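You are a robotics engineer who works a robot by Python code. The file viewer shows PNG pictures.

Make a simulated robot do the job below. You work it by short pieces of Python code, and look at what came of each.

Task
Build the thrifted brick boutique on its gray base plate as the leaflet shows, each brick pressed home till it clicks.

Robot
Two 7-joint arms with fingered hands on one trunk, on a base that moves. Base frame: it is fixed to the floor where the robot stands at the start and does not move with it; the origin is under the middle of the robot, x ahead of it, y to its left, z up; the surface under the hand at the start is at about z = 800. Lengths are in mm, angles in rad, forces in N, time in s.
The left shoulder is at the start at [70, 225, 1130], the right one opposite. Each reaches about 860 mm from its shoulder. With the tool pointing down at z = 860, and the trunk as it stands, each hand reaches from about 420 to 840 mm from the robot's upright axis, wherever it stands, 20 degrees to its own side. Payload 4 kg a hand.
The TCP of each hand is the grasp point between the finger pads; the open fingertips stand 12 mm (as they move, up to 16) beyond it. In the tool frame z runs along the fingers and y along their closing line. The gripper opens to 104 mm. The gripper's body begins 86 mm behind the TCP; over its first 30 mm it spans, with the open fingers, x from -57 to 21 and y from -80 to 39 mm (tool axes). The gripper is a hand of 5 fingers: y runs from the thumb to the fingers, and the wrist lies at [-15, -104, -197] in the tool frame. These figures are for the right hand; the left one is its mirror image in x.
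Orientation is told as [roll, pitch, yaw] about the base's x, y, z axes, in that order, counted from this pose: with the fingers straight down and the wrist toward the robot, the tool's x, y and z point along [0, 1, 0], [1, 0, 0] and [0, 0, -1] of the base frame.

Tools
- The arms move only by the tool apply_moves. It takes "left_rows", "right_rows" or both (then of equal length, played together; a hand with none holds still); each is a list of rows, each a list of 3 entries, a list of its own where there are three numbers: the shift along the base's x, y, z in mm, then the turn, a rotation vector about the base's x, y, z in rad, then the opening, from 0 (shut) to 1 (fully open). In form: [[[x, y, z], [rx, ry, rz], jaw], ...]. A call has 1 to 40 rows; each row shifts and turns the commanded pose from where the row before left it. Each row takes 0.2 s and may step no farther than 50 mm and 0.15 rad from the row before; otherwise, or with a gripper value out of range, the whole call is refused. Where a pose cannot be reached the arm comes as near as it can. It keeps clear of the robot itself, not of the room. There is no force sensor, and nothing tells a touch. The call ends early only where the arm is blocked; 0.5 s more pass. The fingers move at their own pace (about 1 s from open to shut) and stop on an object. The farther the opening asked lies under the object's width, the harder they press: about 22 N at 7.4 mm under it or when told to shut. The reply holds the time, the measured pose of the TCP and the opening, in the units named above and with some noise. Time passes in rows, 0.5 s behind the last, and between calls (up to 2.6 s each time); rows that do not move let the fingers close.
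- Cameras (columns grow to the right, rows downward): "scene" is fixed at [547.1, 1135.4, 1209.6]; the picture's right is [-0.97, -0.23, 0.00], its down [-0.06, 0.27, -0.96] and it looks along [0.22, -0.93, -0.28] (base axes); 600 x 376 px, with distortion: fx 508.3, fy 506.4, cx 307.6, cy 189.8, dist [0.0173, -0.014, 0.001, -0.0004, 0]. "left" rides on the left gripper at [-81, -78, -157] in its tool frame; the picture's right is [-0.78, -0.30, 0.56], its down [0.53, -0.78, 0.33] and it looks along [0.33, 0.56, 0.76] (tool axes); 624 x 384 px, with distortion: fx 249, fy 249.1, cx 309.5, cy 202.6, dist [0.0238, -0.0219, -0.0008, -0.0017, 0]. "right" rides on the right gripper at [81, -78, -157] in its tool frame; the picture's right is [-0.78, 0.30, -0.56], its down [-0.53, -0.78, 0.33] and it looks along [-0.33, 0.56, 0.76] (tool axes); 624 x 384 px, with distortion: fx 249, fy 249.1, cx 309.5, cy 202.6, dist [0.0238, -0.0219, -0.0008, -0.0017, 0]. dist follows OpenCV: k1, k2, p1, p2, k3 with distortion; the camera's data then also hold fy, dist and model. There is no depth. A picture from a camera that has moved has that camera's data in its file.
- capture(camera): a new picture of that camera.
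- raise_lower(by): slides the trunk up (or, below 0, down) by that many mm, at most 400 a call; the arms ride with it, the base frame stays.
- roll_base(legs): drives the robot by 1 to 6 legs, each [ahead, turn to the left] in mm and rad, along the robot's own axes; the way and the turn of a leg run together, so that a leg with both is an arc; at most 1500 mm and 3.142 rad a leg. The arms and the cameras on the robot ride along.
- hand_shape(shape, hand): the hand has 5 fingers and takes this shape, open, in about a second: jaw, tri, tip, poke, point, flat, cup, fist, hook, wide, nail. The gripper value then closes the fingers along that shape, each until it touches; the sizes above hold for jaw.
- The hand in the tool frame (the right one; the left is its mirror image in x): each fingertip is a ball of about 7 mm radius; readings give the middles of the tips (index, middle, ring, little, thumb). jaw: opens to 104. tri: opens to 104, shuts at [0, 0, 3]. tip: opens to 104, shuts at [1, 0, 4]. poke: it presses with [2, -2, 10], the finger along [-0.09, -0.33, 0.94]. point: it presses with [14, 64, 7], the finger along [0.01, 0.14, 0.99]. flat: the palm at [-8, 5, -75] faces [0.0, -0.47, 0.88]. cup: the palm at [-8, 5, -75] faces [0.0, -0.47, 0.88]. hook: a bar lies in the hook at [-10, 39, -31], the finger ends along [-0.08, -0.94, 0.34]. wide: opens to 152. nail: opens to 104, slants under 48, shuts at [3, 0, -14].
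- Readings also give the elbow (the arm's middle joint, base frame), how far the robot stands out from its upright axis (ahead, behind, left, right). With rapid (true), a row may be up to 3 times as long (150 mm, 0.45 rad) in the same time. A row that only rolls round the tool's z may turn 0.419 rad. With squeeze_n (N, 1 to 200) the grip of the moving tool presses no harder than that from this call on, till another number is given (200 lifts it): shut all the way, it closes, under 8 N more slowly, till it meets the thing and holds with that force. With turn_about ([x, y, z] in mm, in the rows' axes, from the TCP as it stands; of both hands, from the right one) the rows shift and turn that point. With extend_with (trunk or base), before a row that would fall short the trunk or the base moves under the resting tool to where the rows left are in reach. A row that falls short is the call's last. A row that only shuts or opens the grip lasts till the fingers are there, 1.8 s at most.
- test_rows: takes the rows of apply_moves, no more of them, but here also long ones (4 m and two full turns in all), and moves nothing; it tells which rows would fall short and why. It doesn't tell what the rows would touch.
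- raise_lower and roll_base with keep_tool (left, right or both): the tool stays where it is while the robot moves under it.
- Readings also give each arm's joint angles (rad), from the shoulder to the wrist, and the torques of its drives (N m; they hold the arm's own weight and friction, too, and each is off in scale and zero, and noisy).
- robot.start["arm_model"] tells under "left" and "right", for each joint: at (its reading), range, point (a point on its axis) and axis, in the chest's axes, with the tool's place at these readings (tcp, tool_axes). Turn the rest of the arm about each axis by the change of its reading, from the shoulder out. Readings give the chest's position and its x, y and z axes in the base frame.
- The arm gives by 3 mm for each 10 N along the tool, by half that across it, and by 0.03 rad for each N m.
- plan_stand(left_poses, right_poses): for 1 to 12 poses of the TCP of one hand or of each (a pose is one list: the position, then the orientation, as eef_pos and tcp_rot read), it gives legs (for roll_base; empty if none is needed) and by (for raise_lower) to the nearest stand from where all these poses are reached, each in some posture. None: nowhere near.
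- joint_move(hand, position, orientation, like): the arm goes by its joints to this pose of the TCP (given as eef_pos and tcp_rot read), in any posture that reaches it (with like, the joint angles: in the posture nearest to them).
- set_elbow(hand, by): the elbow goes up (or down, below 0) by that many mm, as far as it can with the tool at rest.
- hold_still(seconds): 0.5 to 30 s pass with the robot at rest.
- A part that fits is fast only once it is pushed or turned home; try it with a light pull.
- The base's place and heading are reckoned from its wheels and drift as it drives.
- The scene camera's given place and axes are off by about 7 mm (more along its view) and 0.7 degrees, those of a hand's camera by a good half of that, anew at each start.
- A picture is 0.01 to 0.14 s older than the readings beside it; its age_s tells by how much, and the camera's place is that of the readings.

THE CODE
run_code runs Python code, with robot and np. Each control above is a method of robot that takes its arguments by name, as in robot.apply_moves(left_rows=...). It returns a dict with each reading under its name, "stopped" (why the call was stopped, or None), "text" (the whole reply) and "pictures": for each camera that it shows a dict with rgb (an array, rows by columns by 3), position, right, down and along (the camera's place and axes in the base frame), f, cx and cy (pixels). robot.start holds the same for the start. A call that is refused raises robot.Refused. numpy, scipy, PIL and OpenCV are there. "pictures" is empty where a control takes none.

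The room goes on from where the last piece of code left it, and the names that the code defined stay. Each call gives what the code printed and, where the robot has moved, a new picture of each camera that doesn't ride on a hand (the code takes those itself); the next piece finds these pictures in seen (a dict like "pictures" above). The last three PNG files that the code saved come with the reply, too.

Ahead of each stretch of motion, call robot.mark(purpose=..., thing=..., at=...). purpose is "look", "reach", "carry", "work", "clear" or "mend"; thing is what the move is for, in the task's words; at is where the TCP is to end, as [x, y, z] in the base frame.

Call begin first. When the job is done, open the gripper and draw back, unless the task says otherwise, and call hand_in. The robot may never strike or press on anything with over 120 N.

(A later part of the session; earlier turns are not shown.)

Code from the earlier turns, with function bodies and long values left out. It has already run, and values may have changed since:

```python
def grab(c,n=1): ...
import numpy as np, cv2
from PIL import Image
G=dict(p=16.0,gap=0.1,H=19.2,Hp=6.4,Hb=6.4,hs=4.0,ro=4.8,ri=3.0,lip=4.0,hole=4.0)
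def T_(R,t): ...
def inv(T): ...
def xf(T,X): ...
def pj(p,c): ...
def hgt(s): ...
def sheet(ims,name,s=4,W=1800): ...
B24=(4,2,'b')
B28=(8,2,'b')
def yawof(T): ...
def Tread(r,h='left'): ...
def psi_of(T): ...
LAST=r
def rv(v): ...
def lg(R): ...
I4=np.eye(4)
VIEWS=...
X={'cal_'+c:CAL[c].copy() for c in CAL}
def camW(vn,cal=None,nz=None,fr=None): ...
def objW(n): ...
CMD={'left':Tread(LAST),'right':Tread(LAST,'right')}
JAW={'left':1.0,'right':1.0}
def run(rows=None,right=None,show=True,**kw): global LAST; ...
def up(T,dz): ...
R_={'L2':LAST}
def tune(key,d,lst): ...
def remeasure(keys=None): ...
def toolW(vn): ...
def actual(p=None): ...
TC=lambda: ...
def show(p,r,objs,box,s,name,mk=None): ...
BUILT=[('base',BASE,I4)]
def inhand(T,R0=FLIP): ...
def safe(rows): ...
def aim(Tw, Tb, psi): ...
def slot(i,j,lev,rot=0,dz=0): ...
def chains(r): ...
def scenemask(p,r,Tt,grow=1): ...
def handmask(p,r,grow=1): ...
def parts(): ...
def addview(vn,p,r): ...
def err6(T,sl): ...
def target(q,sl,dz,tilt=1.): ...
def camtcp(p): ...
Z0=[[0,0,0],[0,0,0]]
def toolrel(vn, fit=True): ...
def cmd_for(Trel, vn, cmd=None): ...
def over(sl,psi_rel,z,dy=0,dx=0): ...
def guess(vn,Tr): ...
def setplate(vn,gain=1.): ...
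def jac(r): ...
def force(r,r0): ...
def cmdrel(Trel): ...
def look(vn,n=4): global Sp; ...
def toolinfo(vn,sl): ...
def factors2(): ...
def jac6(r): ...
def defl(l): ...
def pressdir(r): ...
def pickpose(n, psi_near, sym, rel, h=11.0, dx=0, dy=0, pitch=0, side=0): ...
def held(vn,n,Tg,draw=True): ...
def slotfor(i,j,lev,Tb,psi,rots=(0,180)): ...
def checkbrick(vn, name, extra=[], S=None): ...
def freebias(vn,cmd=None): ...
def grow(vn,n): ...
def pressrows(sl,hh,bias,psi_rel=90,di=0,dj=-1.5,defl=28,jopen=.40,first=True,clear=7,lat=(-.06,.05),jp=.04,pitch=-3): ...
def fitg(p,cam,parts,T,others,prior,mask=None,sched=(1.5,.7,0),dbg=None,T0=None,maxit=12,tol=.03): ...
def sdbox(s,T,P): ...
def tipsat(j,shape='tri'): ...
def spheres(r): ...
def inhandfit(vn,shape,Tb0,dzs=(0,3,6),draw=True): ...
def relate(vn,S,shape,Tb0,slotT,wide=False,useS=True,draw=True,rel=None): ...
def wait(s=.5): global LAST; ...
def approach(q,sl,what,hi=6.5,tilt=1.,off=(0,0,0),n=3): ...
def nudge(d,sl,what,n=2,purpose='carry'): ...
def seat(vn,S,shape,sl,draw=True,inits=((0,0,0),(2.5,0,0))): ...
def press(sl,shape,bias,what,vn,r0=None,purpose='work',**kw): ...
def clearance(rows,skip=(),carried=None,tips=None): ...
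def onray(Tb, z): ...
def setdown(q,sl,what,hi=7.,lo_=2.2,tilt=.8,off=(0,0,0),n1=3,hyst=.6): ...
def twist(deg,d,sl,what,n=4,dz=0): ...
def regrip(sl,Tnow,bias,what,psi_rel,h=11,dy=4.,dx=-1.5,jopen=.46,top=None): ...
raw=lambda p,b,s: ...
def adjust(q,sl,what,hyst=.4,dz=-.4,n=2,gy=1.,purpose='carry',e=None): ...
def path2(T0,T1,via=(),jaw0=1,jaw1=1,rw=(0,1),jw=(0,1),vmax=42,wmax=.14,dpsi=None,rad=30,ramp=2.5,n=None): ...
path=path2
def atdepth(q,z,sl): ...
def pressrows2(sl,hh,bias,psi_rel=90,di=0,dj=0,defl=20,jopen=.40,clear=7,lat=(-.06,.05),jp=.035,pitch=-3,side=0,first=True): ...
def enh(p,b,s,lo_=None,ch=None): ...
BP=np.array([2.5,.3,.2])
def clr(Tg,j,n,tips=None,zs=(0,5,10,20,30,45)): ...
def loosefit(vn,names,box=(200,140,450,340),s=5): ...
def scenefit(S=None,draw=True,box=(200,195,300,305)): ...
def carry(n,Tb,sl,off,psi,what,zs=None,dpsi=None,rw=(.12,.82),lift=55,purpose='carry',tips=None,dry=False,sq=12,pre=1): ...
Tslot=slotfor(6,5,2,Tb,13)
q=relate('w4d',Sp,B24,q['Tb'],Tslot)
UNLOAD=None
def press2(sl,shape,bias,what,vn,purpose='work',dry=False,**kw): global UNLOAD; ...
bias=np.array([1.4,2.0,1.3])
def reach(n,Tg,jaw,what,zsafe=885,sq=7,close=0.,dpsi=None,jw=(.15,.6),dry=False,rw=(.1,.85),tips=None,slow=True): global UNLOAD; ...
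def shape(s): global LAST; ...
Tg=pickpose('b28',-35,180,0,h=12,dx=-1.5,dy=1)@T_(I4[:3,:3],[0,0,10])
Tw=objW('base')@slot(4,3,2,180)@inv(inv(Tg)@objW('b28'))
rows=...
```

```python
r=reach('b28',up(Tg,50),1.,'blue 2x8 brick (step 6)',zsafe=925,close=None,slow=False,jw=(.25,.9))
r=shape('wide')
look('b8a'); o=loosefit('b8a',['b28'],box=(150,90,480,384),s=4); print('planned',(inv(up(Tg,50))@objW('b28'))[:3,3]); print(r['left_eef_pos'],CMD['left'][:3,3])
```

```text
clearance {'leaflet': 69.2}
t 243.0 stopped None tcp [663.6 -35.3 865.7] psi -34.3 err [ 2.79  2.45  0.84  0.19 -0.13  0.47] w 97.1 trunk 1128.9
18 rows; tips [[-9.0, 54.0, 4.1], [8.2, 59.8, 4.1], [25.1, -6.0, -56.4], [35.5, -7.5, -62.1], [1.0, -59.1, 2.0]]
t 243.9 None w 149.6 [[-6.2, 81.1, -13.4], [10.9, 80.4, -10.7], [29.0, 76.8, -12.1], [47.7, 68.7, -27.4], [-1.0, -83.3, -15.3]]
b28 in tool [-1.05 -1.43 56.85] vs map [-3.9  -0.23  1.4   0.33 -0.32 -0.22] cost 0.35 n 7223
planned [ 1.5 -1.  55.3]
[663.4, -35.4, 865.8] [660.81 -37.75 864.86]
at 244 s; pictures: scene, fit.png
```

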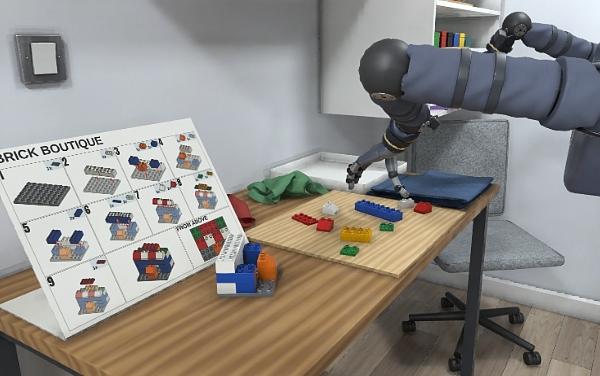

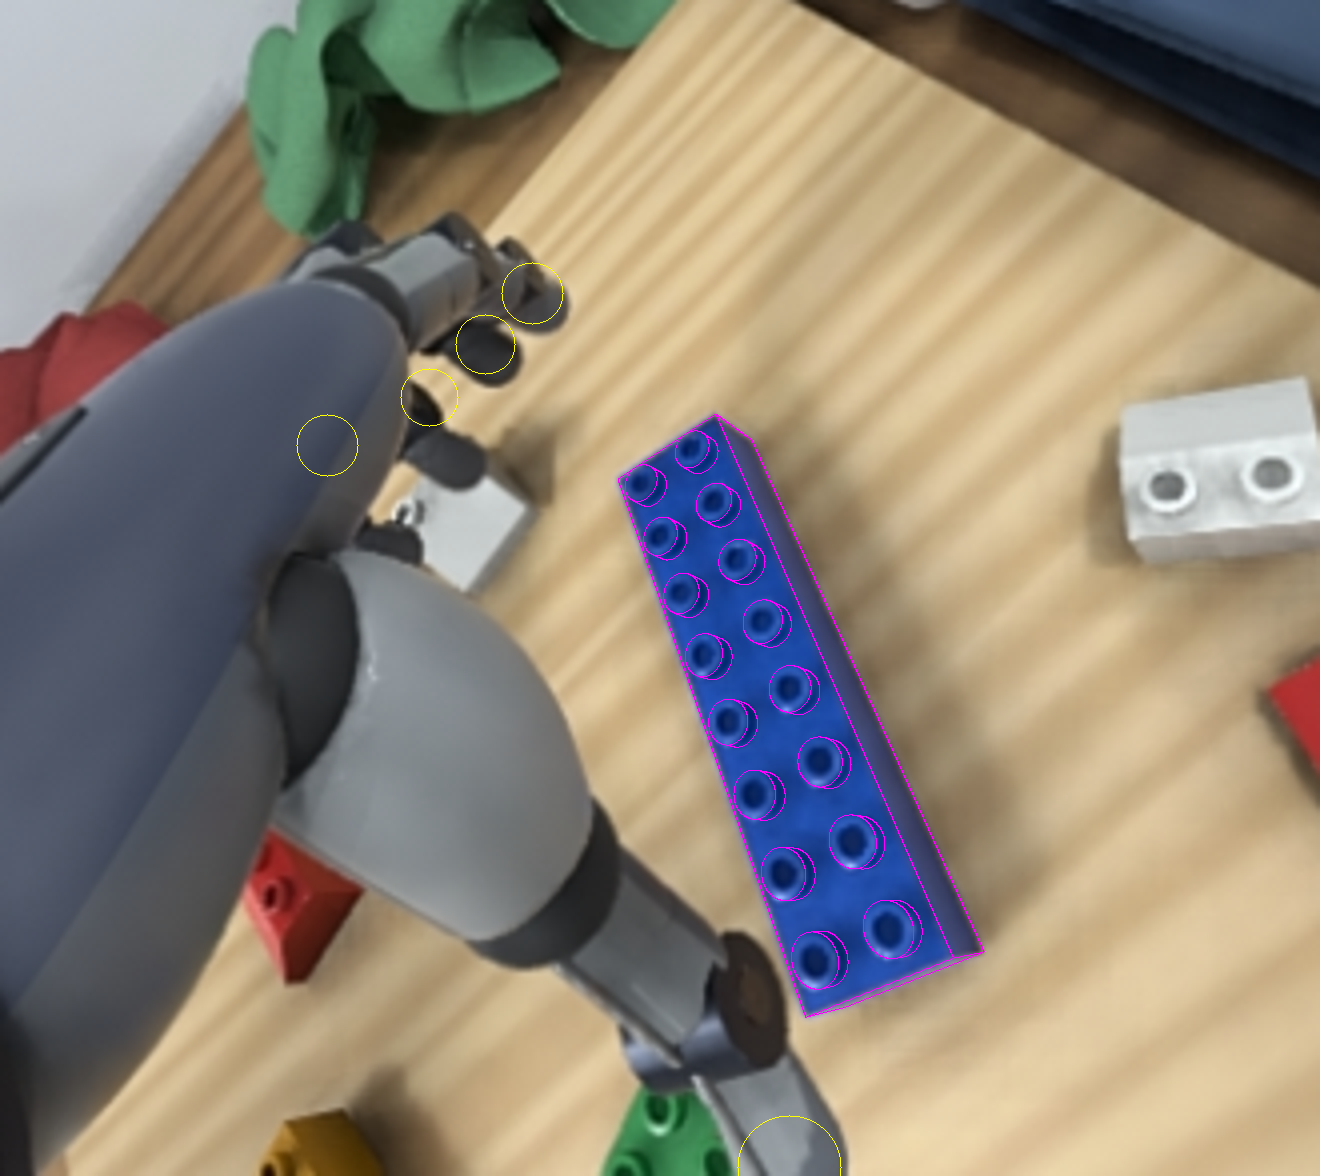

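```python
rr=robot.capture(camera='left'); print([k for k in rr if 'left' in k]); print(rr.get('left_fingertips'),rr.get('left_gripper_width'))
T1=CMD['left']@T_(I4[:3,:3],[-2.5,-.4,47.5])
print(clr(Tread(LAST)@T_(I4[:3,:3],[-2.5,-.4,47.5]),1,'b28',tips=rr if 'left_fingertips' in rr else LAST))
```

```text
[]
None None
{'ws1': 10.2}
at 244 s; pictures: none, as the robot has not moved
```

```python
p=grab('left',4); Tc=TC()
for nm,(u,v),x in(('index',(150+540/4,90+300/4),-6.2),('middle',(150+492/4,90+355/4),10.9),('ring',(150+458/4,90+460/4),29),('little',(150+400/4,90+545/4),45)):
    d=Tc[:3,:3]@np.r_[(u-309.5)/249,(v-202.6)/249,1]; t=(x-Tc[0,3])/d[0]; print(nm,Tc[:3,3]+t*d)
S=grab('scene',6); sheet([raw(p,(210,130,310,250),7),raw(S,(335,120,425,215),9)],'fit.png',1,W=1730)
print(robot.test_rows(left_rows=[Z0+[1.]])['text'])
```

```text
index [ -6.2   80.51 -10.39]
middle [10.9  77.53 -8.95]
ring [29.   59.78 -6.65]
little [ 45.    44.03 -13.09]
every row is in reach
left fingertips at the last pose, as now bent (base frame): [[726.0, -88.0, 878.0], [735.0, -73.0, 876.0], [743.0, -57.0, 878.0], [747.0, -37.0, 894.0], [594.0, 10.0, 879.0]]
at 244 s; pictures: scene, fit.png
```

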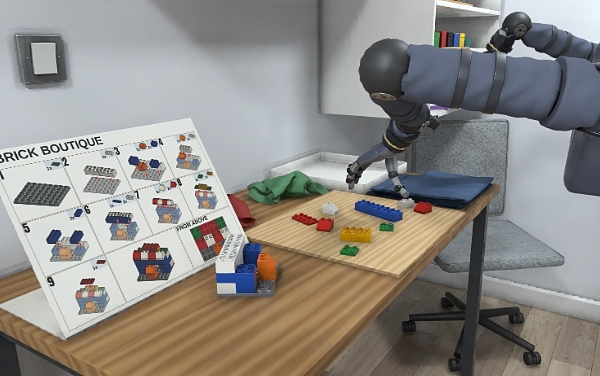

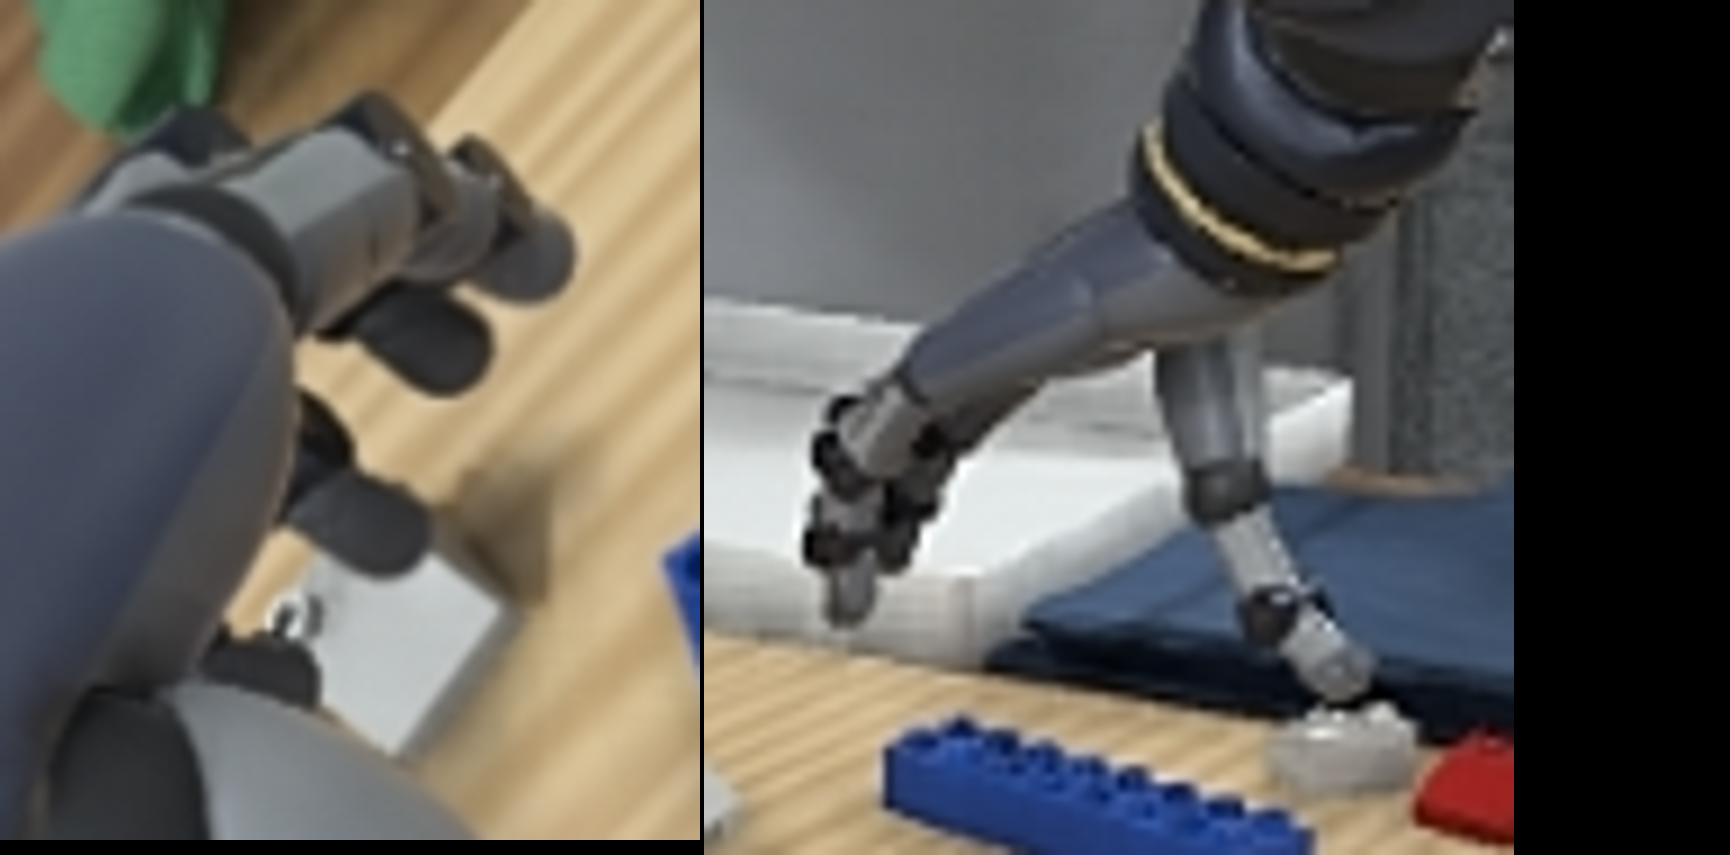

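```python
Tg=CMD['left']@T_(I4[:3,:3],[-2.5,0,46.3])@T_(rv([np.radians(2),0,0]),[0,0,0])
rows=path(CMD['left'],Tg,jaw0=1,jaw1=.92,n=5); safe(rows)
robot.mark(purpose='reach',thing='blue 2x8 brick (step 6)',at=(Tg[:3,3]+BP).tolist()); r=run(rows,squeeze_n=7); print(r['left_fingertips'])
look('b8b'); o=loosefit('b8b',['b28'],box=(200,120,480,384),s=4)
print('tips in brick frame',xf(inv(o['b28']),np.array(r['left_fingertips'])))
sheet([np.array(Image.open('fit.png').convert('RGB')),raw(Sp,(335,140,425,235),7)],'fit.png',1,W=1800)
```

```text
t 245.4 stopped None tcp [661.9 -39.5 820.3] psi -34.4 err [ 2.51  0.3   1.74  0.12 -0.43  0.29] w 145.3 trunk 1130.5
[[-5.9, 76.7, -9.6], [11.0, 77.7, -10.3], [28.3, 77.5, -12.5], [44.5, 73.1, -31.9], [0.5, -76.5, -9.6]]
b28 in tool [ 3.92 -3.09  9.48] vs map [-1.95 -0.68  0.86  0.4  -0.14 -0.36] cost 0.32 n 7501
tips in brick frame [[ 80.46  -8.98  16.5 ]
 [ 81.31   7.93  17.16]
 [ 81.    25.23  19.36]
 [ 77.06  41.4   38.89]
 [-72.72  -4.16  21.44]]
at 245 s; pictures: scene, fit.png
```

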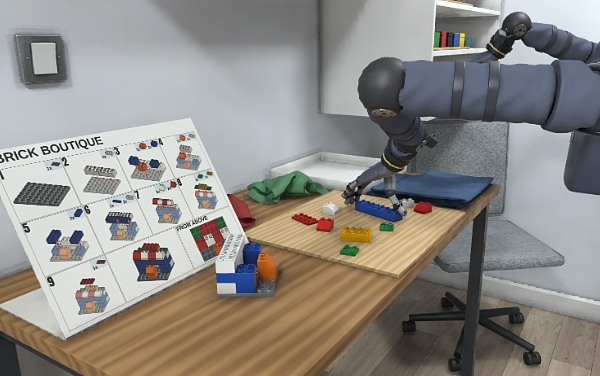

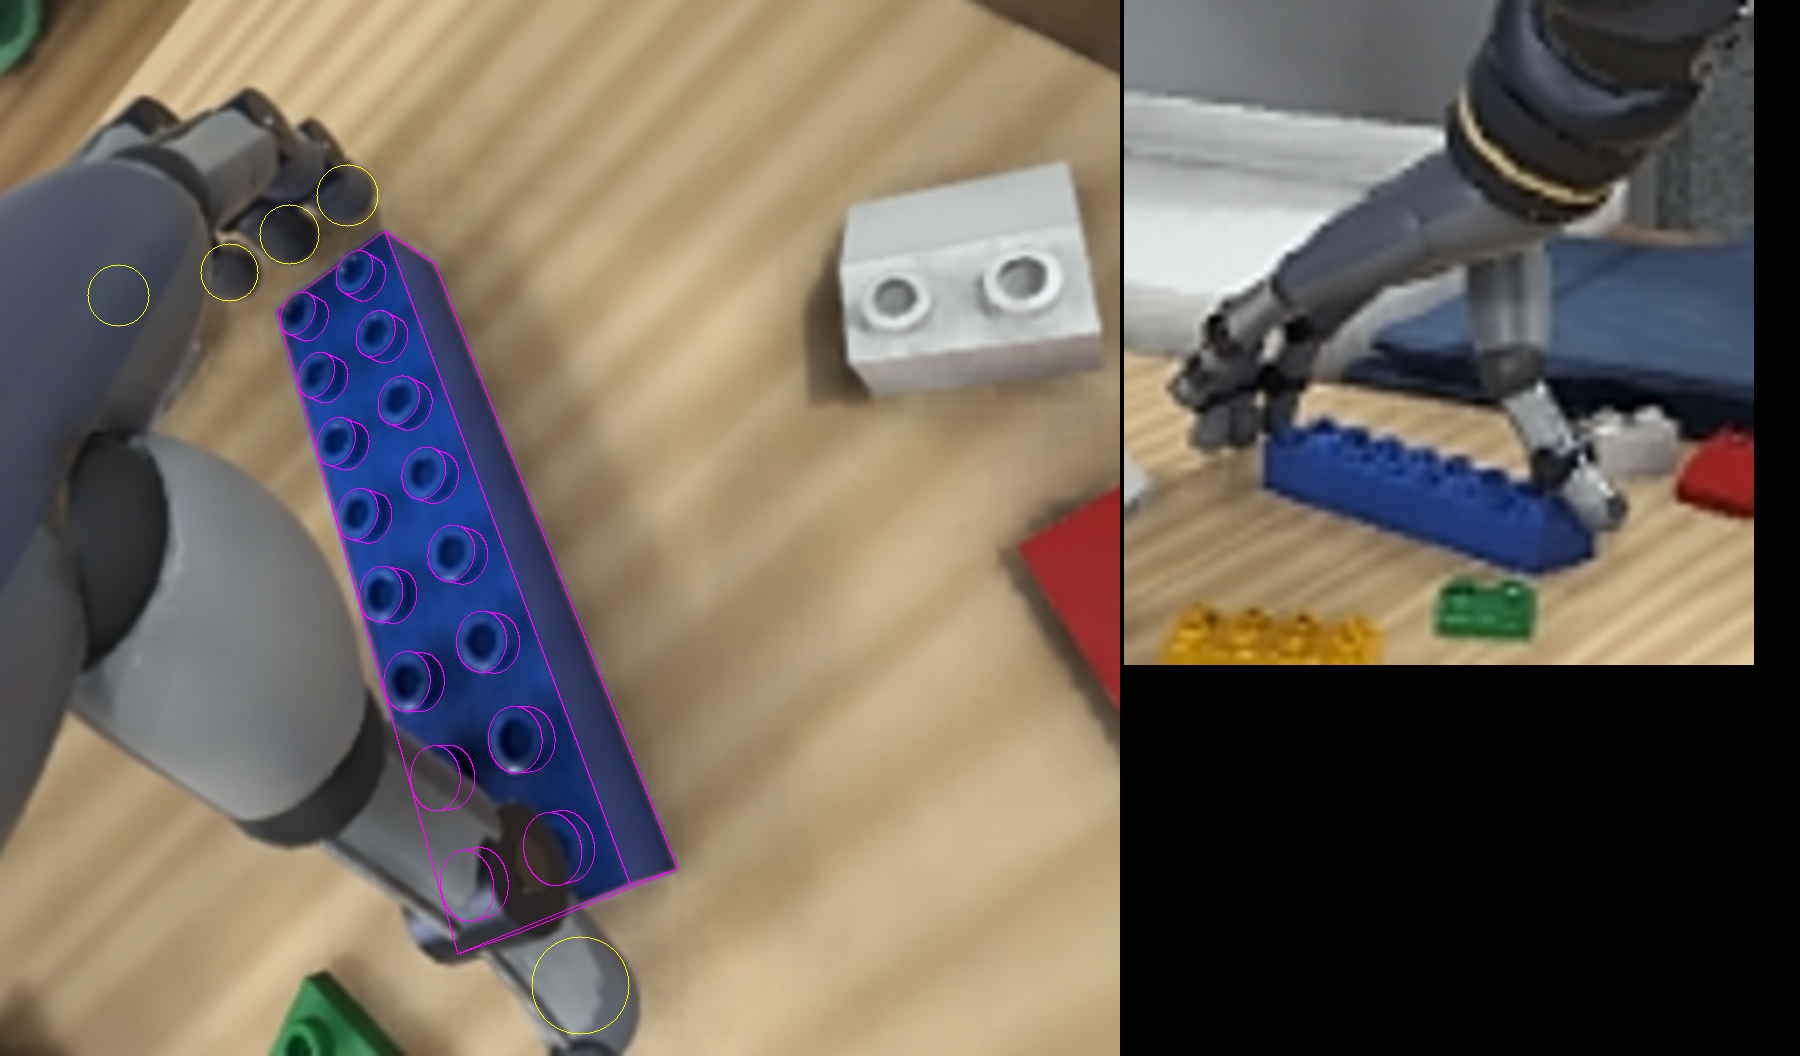

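```python
T1=CMD['left']@T_(I4[:3,:3],[1.5,-2.5,0]); T1[2,3]+=.3
rows=path(CMD['left'],T1,jaw0=.92,jaw1=.92,n=1)+[Z0+[.75]]; safe(rows)
robot.mark(purpose='reach',thing='blue 2x8 brick (step 6)',at=(T1[:3,3]+BP).tolist()); r=run(rows,squeeze_n=7); print(r['left_fingertips'])
look('b8c'); o=loosefit('b8c',['b28'],box=(200,120,480,384),s=4)
print('tips in brick frame',xf(inv(o['b28']),np.array(r['left_fingertips'])))
sheet([np.array(Image.open('fit.png').convert('RGB')),raw(Sp,(335,140,425,235),7)],'fit.png',1,W=1800)
```

```text
t 246.9 stopped None tcp [660.9 -37.3 820.8] psi -34.3 err [ 2.71 -0.15  1.85 -0.12 -0.68  0.4 ] w 121.5 trunk 1128.4
[[-6.7, 70.4, -2.8], [11.5, 68.7, -1.1], [28.2, 61.9, -0.7], [43.1, 59.1, -21.4], [-0.5, -70.0, -3.3]]
b28 in tool [ 2.83 -0.07 11.18] vs map [-3.02  0.16 -1.33  0.52 -0.3  -0.02] cost 0.29 n 6924
tips in brick frame [[ 70.91  -9.04  11.91]
 [ 69.05   9.14  10.18]
 [ 62.14  25.79   9.91]
 [ 59.87  40.78  30.61]
 [-69.45  -3.67  16.58]]
at 247 s; pictures: scene, fit.png
```

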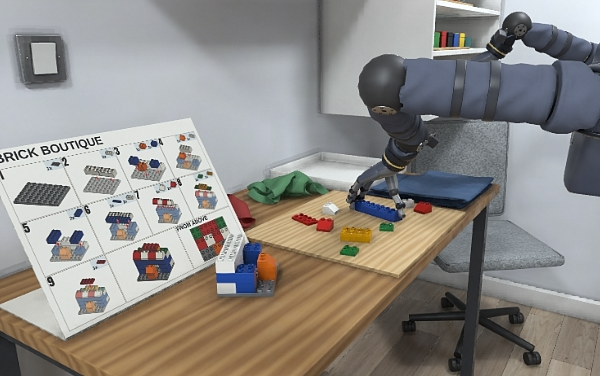

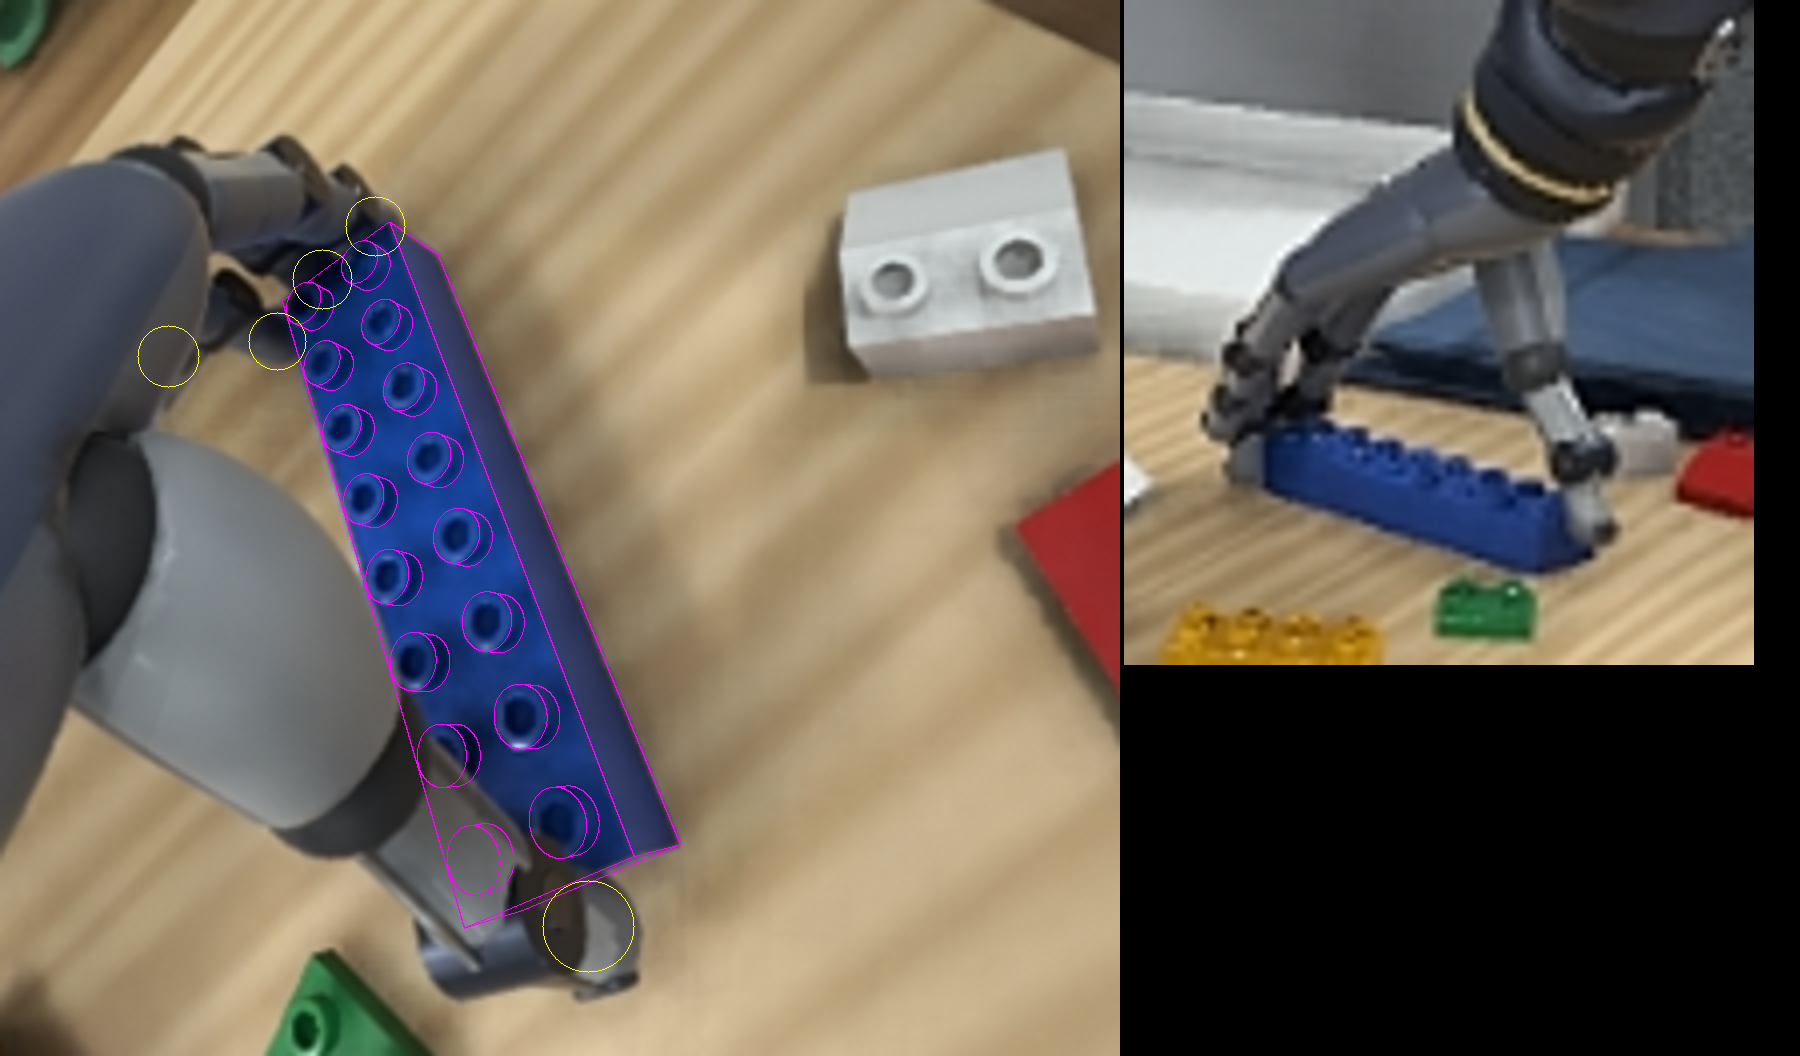

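```python
Tb0=o['b28']; j=JAW['left']
rows=[Z0+[j]]+[[[0,0,d],[0,0,0],j] for d in(3.,6.,7.,4.)]; safe(rows)
robot.mark(purpose='carry',thing='blue 2x8 brick (step 6)',at=(up(CMD['left'],20)[:3,3]+BP).tolist()); r=run(rows,squeeze_n=12); print(r['left_fingertips'])
def inhand2(vn,shape,Tb0,box=(200,120,480,384),s=4,sbox=None):
    p=look(vn); mk=VIEWS[vn]['mask']
    m=min([fitg(p,'left',[(shape,I4)],inv(TC())@up(Tb0,dz),[],[3,3,3,.06,.06,.05],mk,(1.5,.7,0)) for dz in(0,3)],key=lambda m:m['cost'])
    Tb=TC()@m['T']; print(' in hand',Tb[:3,3],'turn',np.degrees(lg(Tb[:3,:3]@Tb0[:3,:3].T)),'cost %.2f'%m['cost'])
    print(' tips in brick frame',xf(inv(Tb),np.array(LAST['left_fingertips']))[[0,1,4]].tolist().__repr__()[:0],np.round(xf(inv(Tb),np.array(LAST['left_fingertips']))[[0,1,4]],1).tolist())
    ims=[show(p,LAST,[(shape,m['T'])],box,s,None)]
    c=pj(Sp,xf(inv(camW('S0')),Tread(LAST)[:3,3][None]))[0].astype(int); ims.append(raw(Sp,(c[0]-45,c[1]-55,c[0]+45,c[1]+35),7)); sheet(ims,'fit.png',1,W=1800); return Tb
Tb=inhand2('b8d',B28,Tb0)
```

```text
t 248.3 stopped None tcp [660.3 -36.2 838.6] psi -34.3 err [ 2.11  0.95 -0.35  0.09 -0.47  0.4 ] w 119.3 trunk 1128.3
[[-6.7, 70.4, -2.8], [11.5, 68.7, -1.1], [27.5, 60.8, -0.7], [43.1, 59.1, -21.4], [0.1, -68.9, -3.2]]
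 in hand [ 3.59  0.25 12.07] turn [0.27 1.78 0.33] cost 0.29
 tips in brick frame  [[70.6, -8.9, 13.4], [68.7, 9.2, 11.1], [-68.7, -3.8, 17.1]]
at 248 s; pictures: scene, fit.png
```

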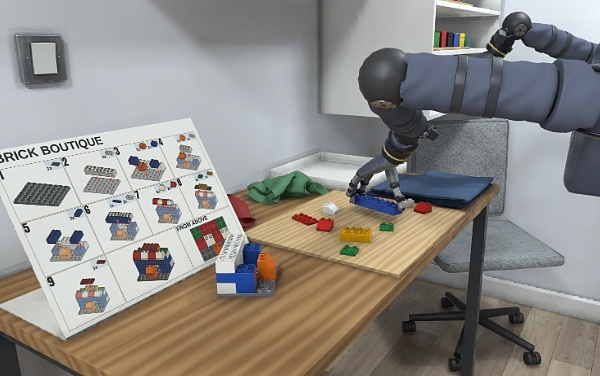

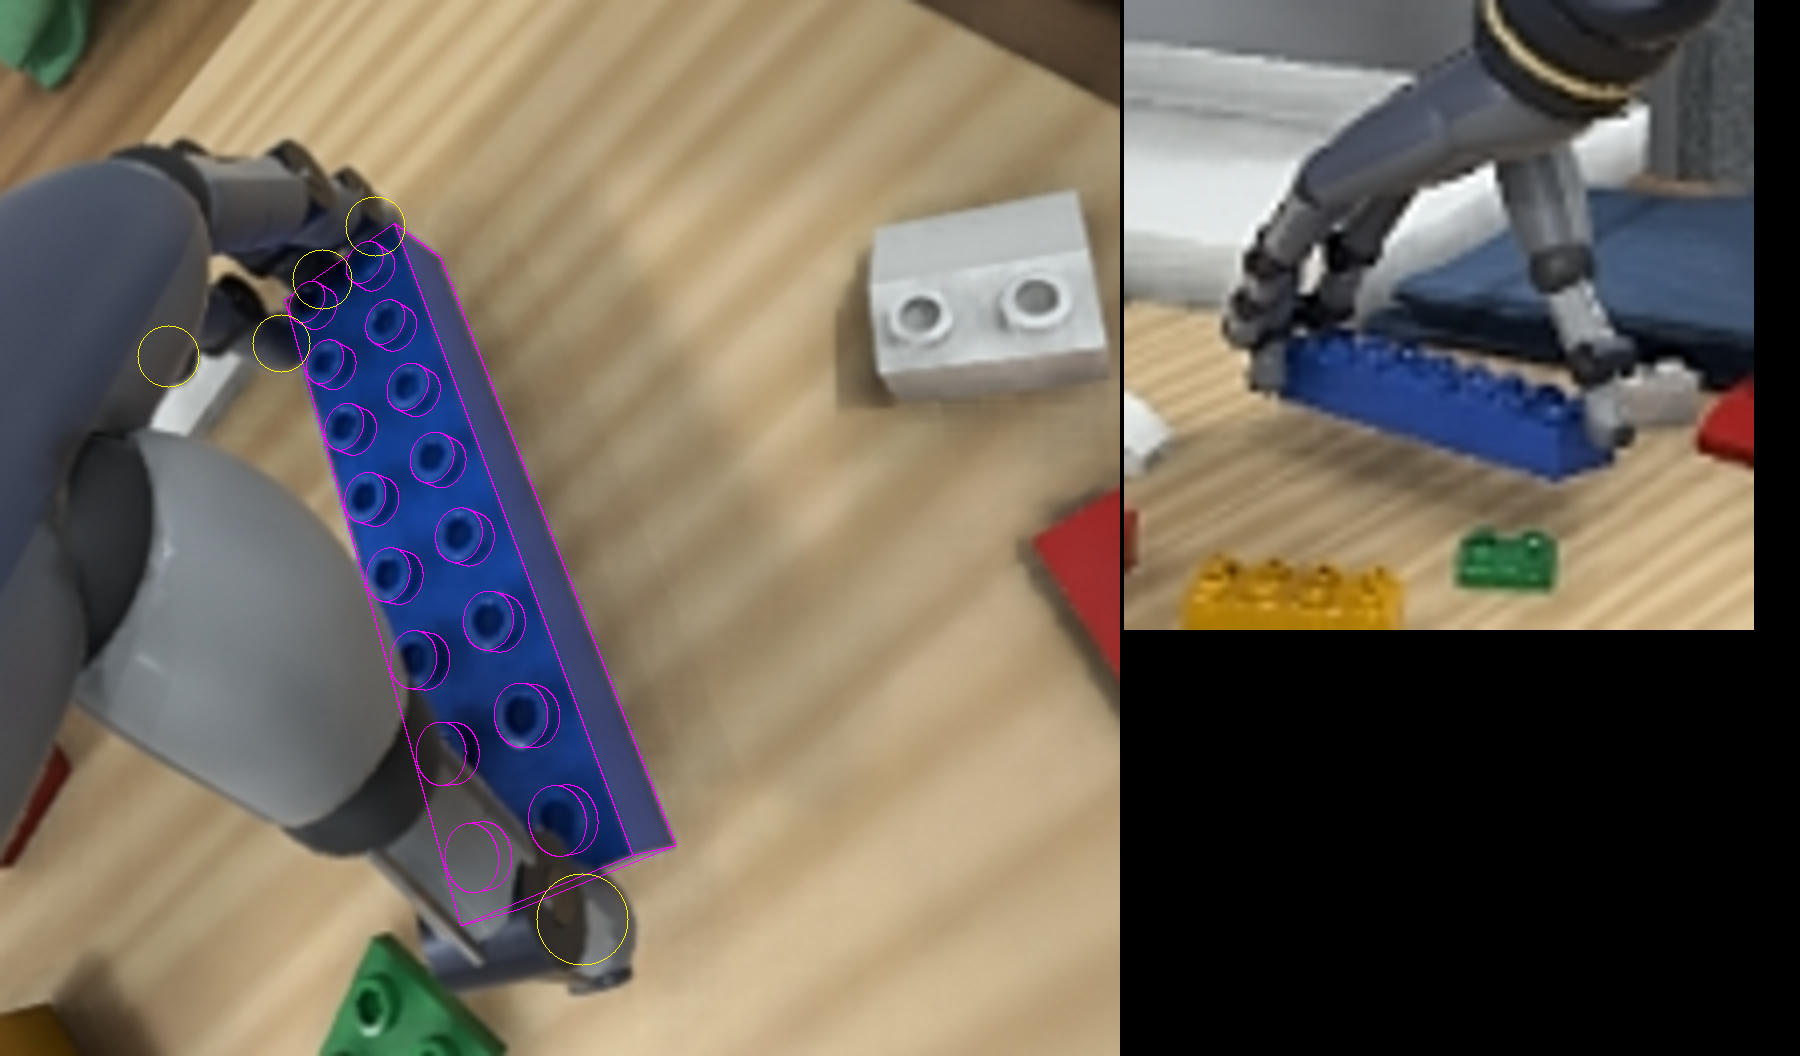

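```python
Tslot=slotfor(4,3,2,Tb,103)
r=carry('b28',Tb,Tslot,[0,-7,15],103,'blue 2x8 brick (step 6)',lift=45,pre=0,rw=(.08,.78))
look('b8e'); q=relate('b8e',Sp,B28,Tb,Tslot,wide=True,draw=False); toolinfo('b8e',Tslot); print(np.degrees(yawof(Tslot)),r['left_joint angles'])
def drawq(vn,q,shape,box,s,b2=(200,195,300,305),s2=7):
    Cs=q['Cs']; ob=[(a,Cs@t) for a,t in parts()]+[(shape,Cs@q['T'])]
    sheet([show(VIEWS[vn]['p'],R_[vn],ob,box,s,None),raw(Sp,b2,s2)],'fit.png',1,W=1850)
drawq('b8e',q,B28,(200,120,480,384),4)
```

```text
hover psi 103.7
 clearance {'leaflet': 82.0, 'built b24a': 10.0, 'built b24b': 10.1, 'built w5': 9.5, 'built w4': 9.6}
t 254.3 stopped None tcp [843.5 355.4 873. ] psi 104.0 err [0.87 1.22 0.46 0.03 0.45 0.28] w 118.7 trunk 1133.3
28 rows; tips [[-6.2, 68.5, -3.0], [10.7, 68.3, 0.4], [27.5, 60.8, -0.7], [43.1, 59.1, -21.4], [-1.1, -68.8, -2.7]]
 hand cam: [ 0.48  8.38 14.8  -1.36 -0.13  0.59] cost 0.38 structure cost 0.73 it 1
 fused   : [ 0.49  8.39 14.77 -1.36 -0.15  0.58] sd [0.38 0.42 0.87] | in hand [ 2.69  0.02 12.75] | plate [ 1.    1.07 -0.92  0.25]
 tool [-0.79 -6.08 27.59] minus cmd [-0.54  1.97  0.99]
180.0 [1.676, 0.709, -1.993, 1.101, 1.407, -1.773, 2.487]
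at 254 s; pictures: scene, fit.png
```

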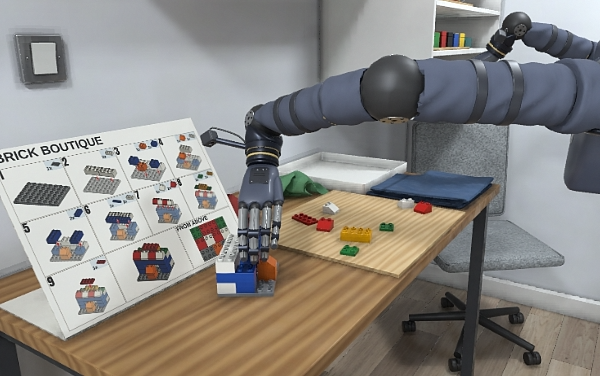

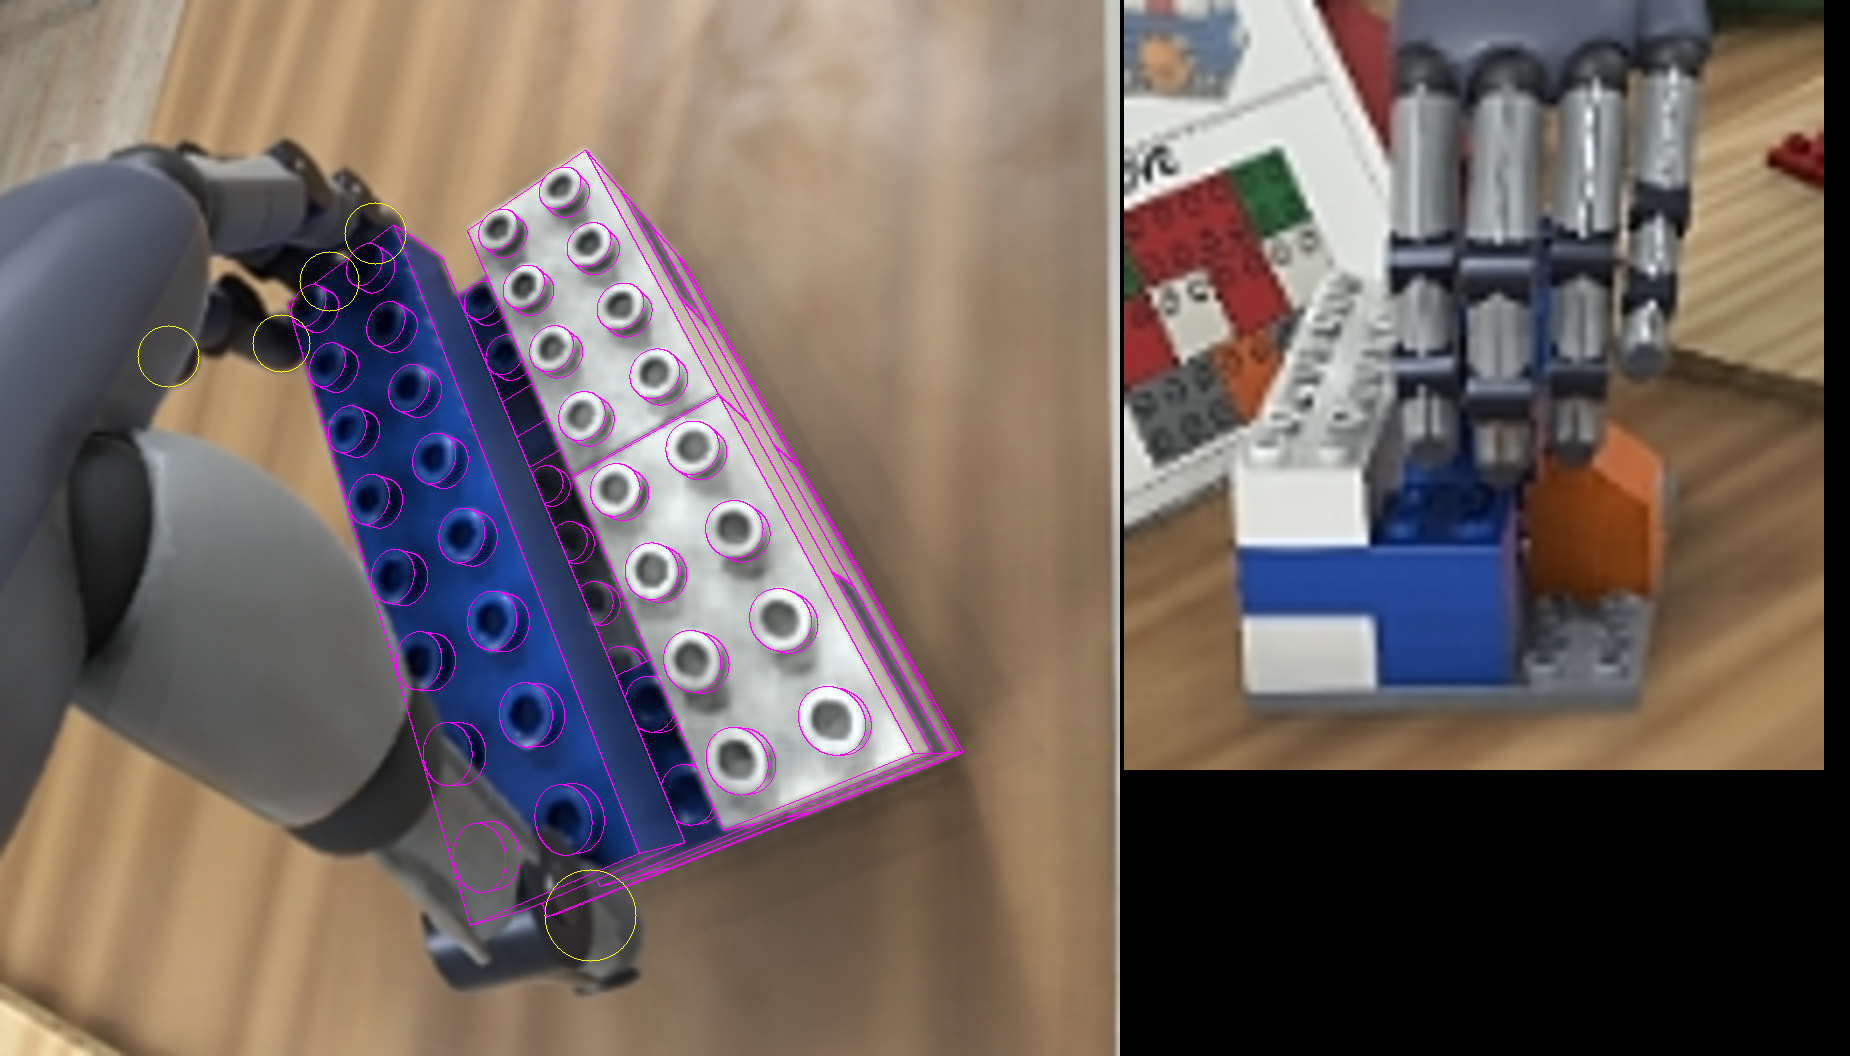

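```python
setplate('b8e',.3); q2=atdepth(q,12.2,Tslot)
r=setdown(q2,Tslot,'blue 2x8 brick (step 6)',tilt=.7,lo_=2.3,hyst=.3)
look('b8f'); q=relate('b8f',Sp,B28,q2['Tb'],Tslot,draw=False); toolinfo('b8f',Tslot); q2=atdepth(q,12.2,Tslot)
drawq('b8f',q,B28,(200,120,480,384),4)
```

```text
at depth 12.2 [ 0.26  8.14 15.33 -1.36 -0.15  0.58] [ 2.43 -0.22 12.2 ]
t 255.8 stopped None tcp [849.5 357.  860.6] psi 103.6 err [-1.63  0.9   1.13  0.05  0.3   0.49] w 118.7 trunk 1133.3
 hand cam: [ 0.87  0.39  2.46 -0.23 -0.73 -0.5 ] cost 0.45 structure cost 0.72 it 1
 fused   : [ 0.88  0.39  2.46 -0.23 -0.74 -0.5 ] sd [0.38 0.43 0.88] | in hand [ 3.54  0.6  12.58] | plate [-1.79 -0.49  0.24 -0.01]
 tool [-0.59  2.86 15.13] minus cmd [0.1  1.66 1.6 ]
 at depth 12.2 [ 0.71  0.21  2.84 -0.23 -0.74 -0.5 ] [ 3.35  0.42 12.2 ]
at 256 s; pictures: scene, fit.png
```

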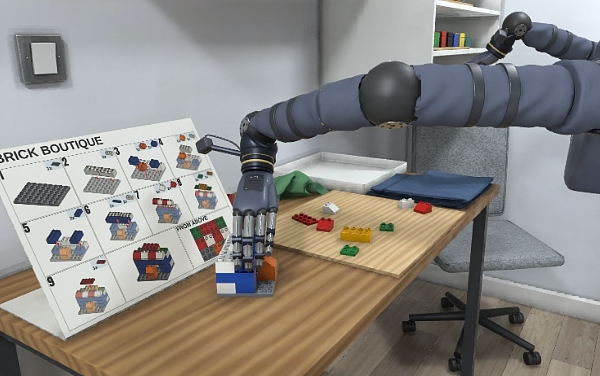

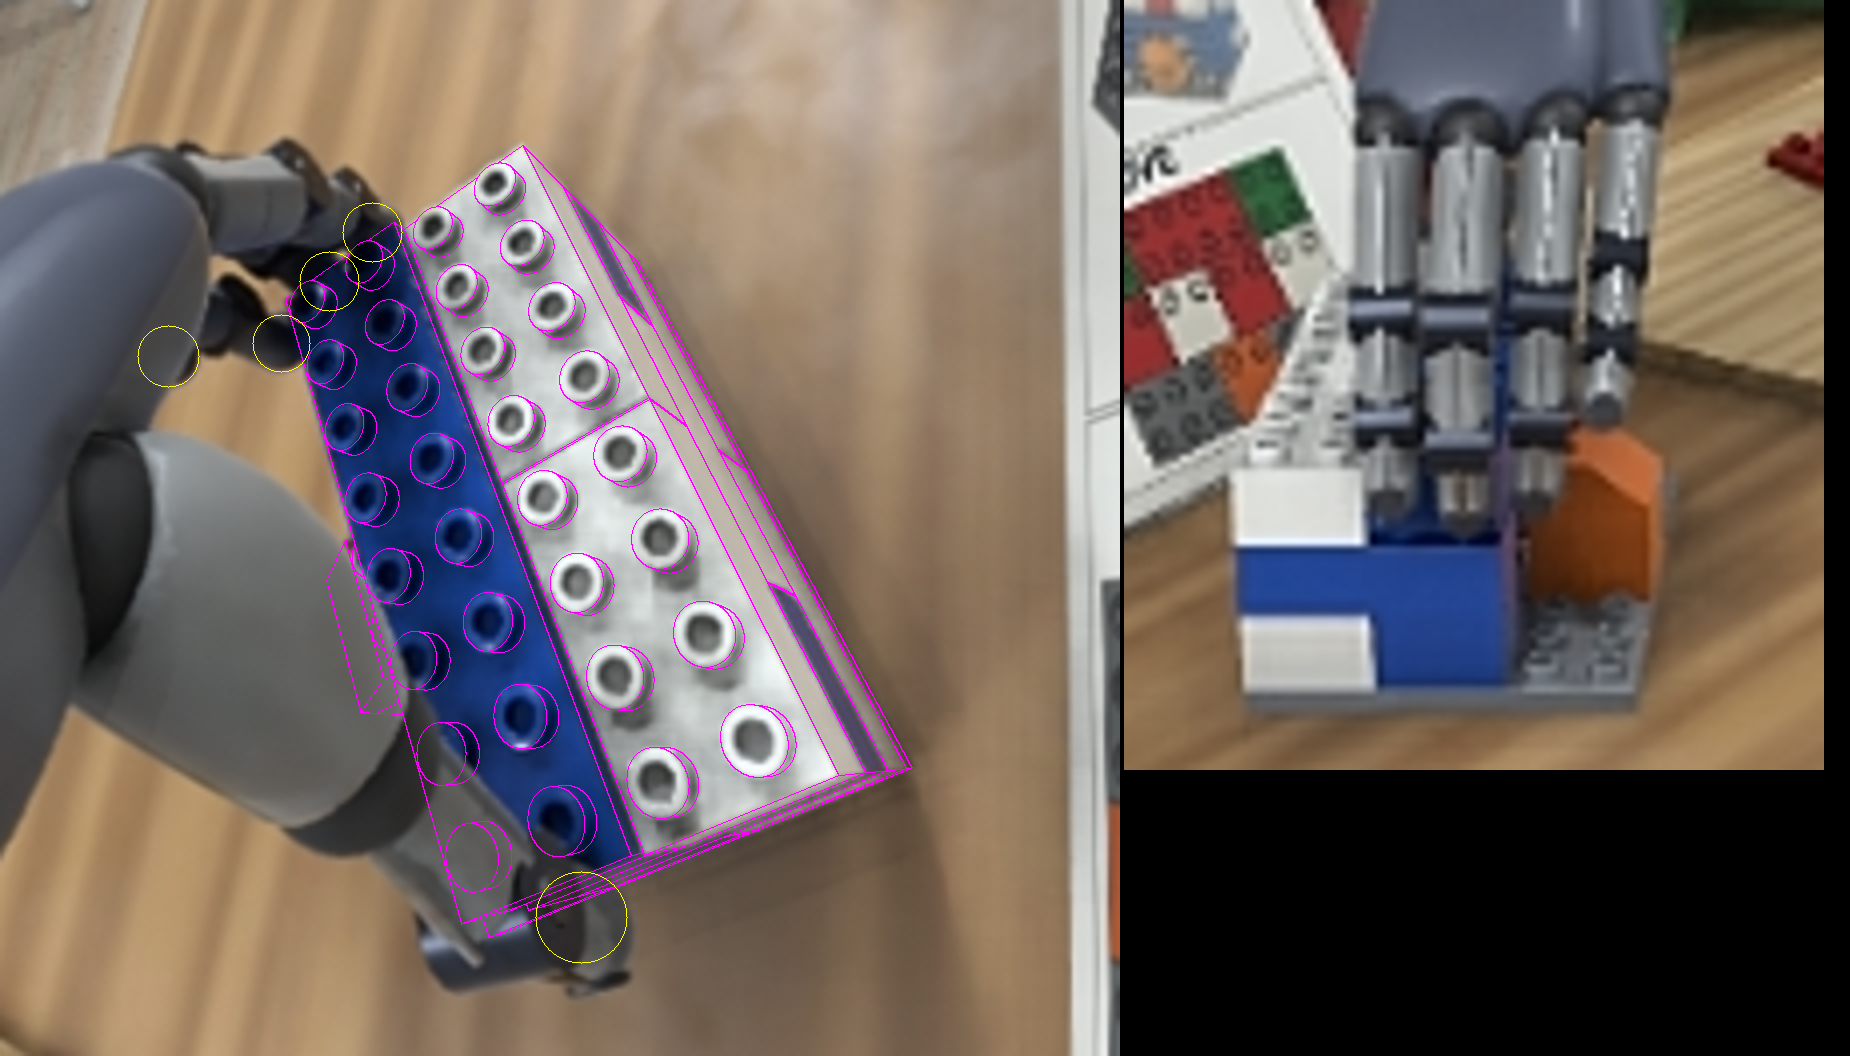

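```python
r=adjust(q2,Tslot,'blue 2x8 brick (step 6)',hyst=.4,dz=-.5,e=[.5,.1,0,0,0,-.5])
look('b8g'); q=relate('b8g',Sp,B28,q2['Tb'],Tslot,draw=False); toolinfo('b8g',Tslot)
def atrest(q,sl,z=3.3):
    c=(inv(q['Cs']))[:3,3]; T=q['T'].copy(); zt=sl[2,3]+z; T[:3,3]=c+(T[:3,3]-c)*(zt-c[2])/(T[2,3]-c[2]); Tb=q['Tb']@inv(q['T'])@T
    print(' at rest height',err6(T,sl),'in hand',Tb[:3,3]); return dict(T=T,Tb=Tb,Cs=q['Cs'],e=err6(T,sl))
q2=atrest(q,Tslot); drawq('b8g',q,B28,(270,160,410,370),5)
```

```text
t 256.2 stopped None tcp [849.6 356.5 860.5] psi 103.6 err [-1.78  1.06  1.53  0.1   0.31 -0.  ] w 118.8 trunk 1133.3
 hand cam: [ 0.8   0.36  2.45 -0.12 -0.63 -0.48] cost 0.45 structure cost 0.72 it 2
 fused   : [ 0.8   0.36  2.45 -0.12 -0.63 -0.48] sd [0.38 0.43 0.88] | in hand [ 3.34  0.6  12.46] | plate [-1.35 -0.06  0.25 -0.05]
 tool [-0.5   2.79 14.97] minus cmd [-0.21  2.2   1.94]
 at rest height [ 0.44 -0.03  3.3  -0.12 -0.63 -0.48] in hand [ 2.93  0.23 11.62]
at 256 s; pictures: scene, fit.png
```

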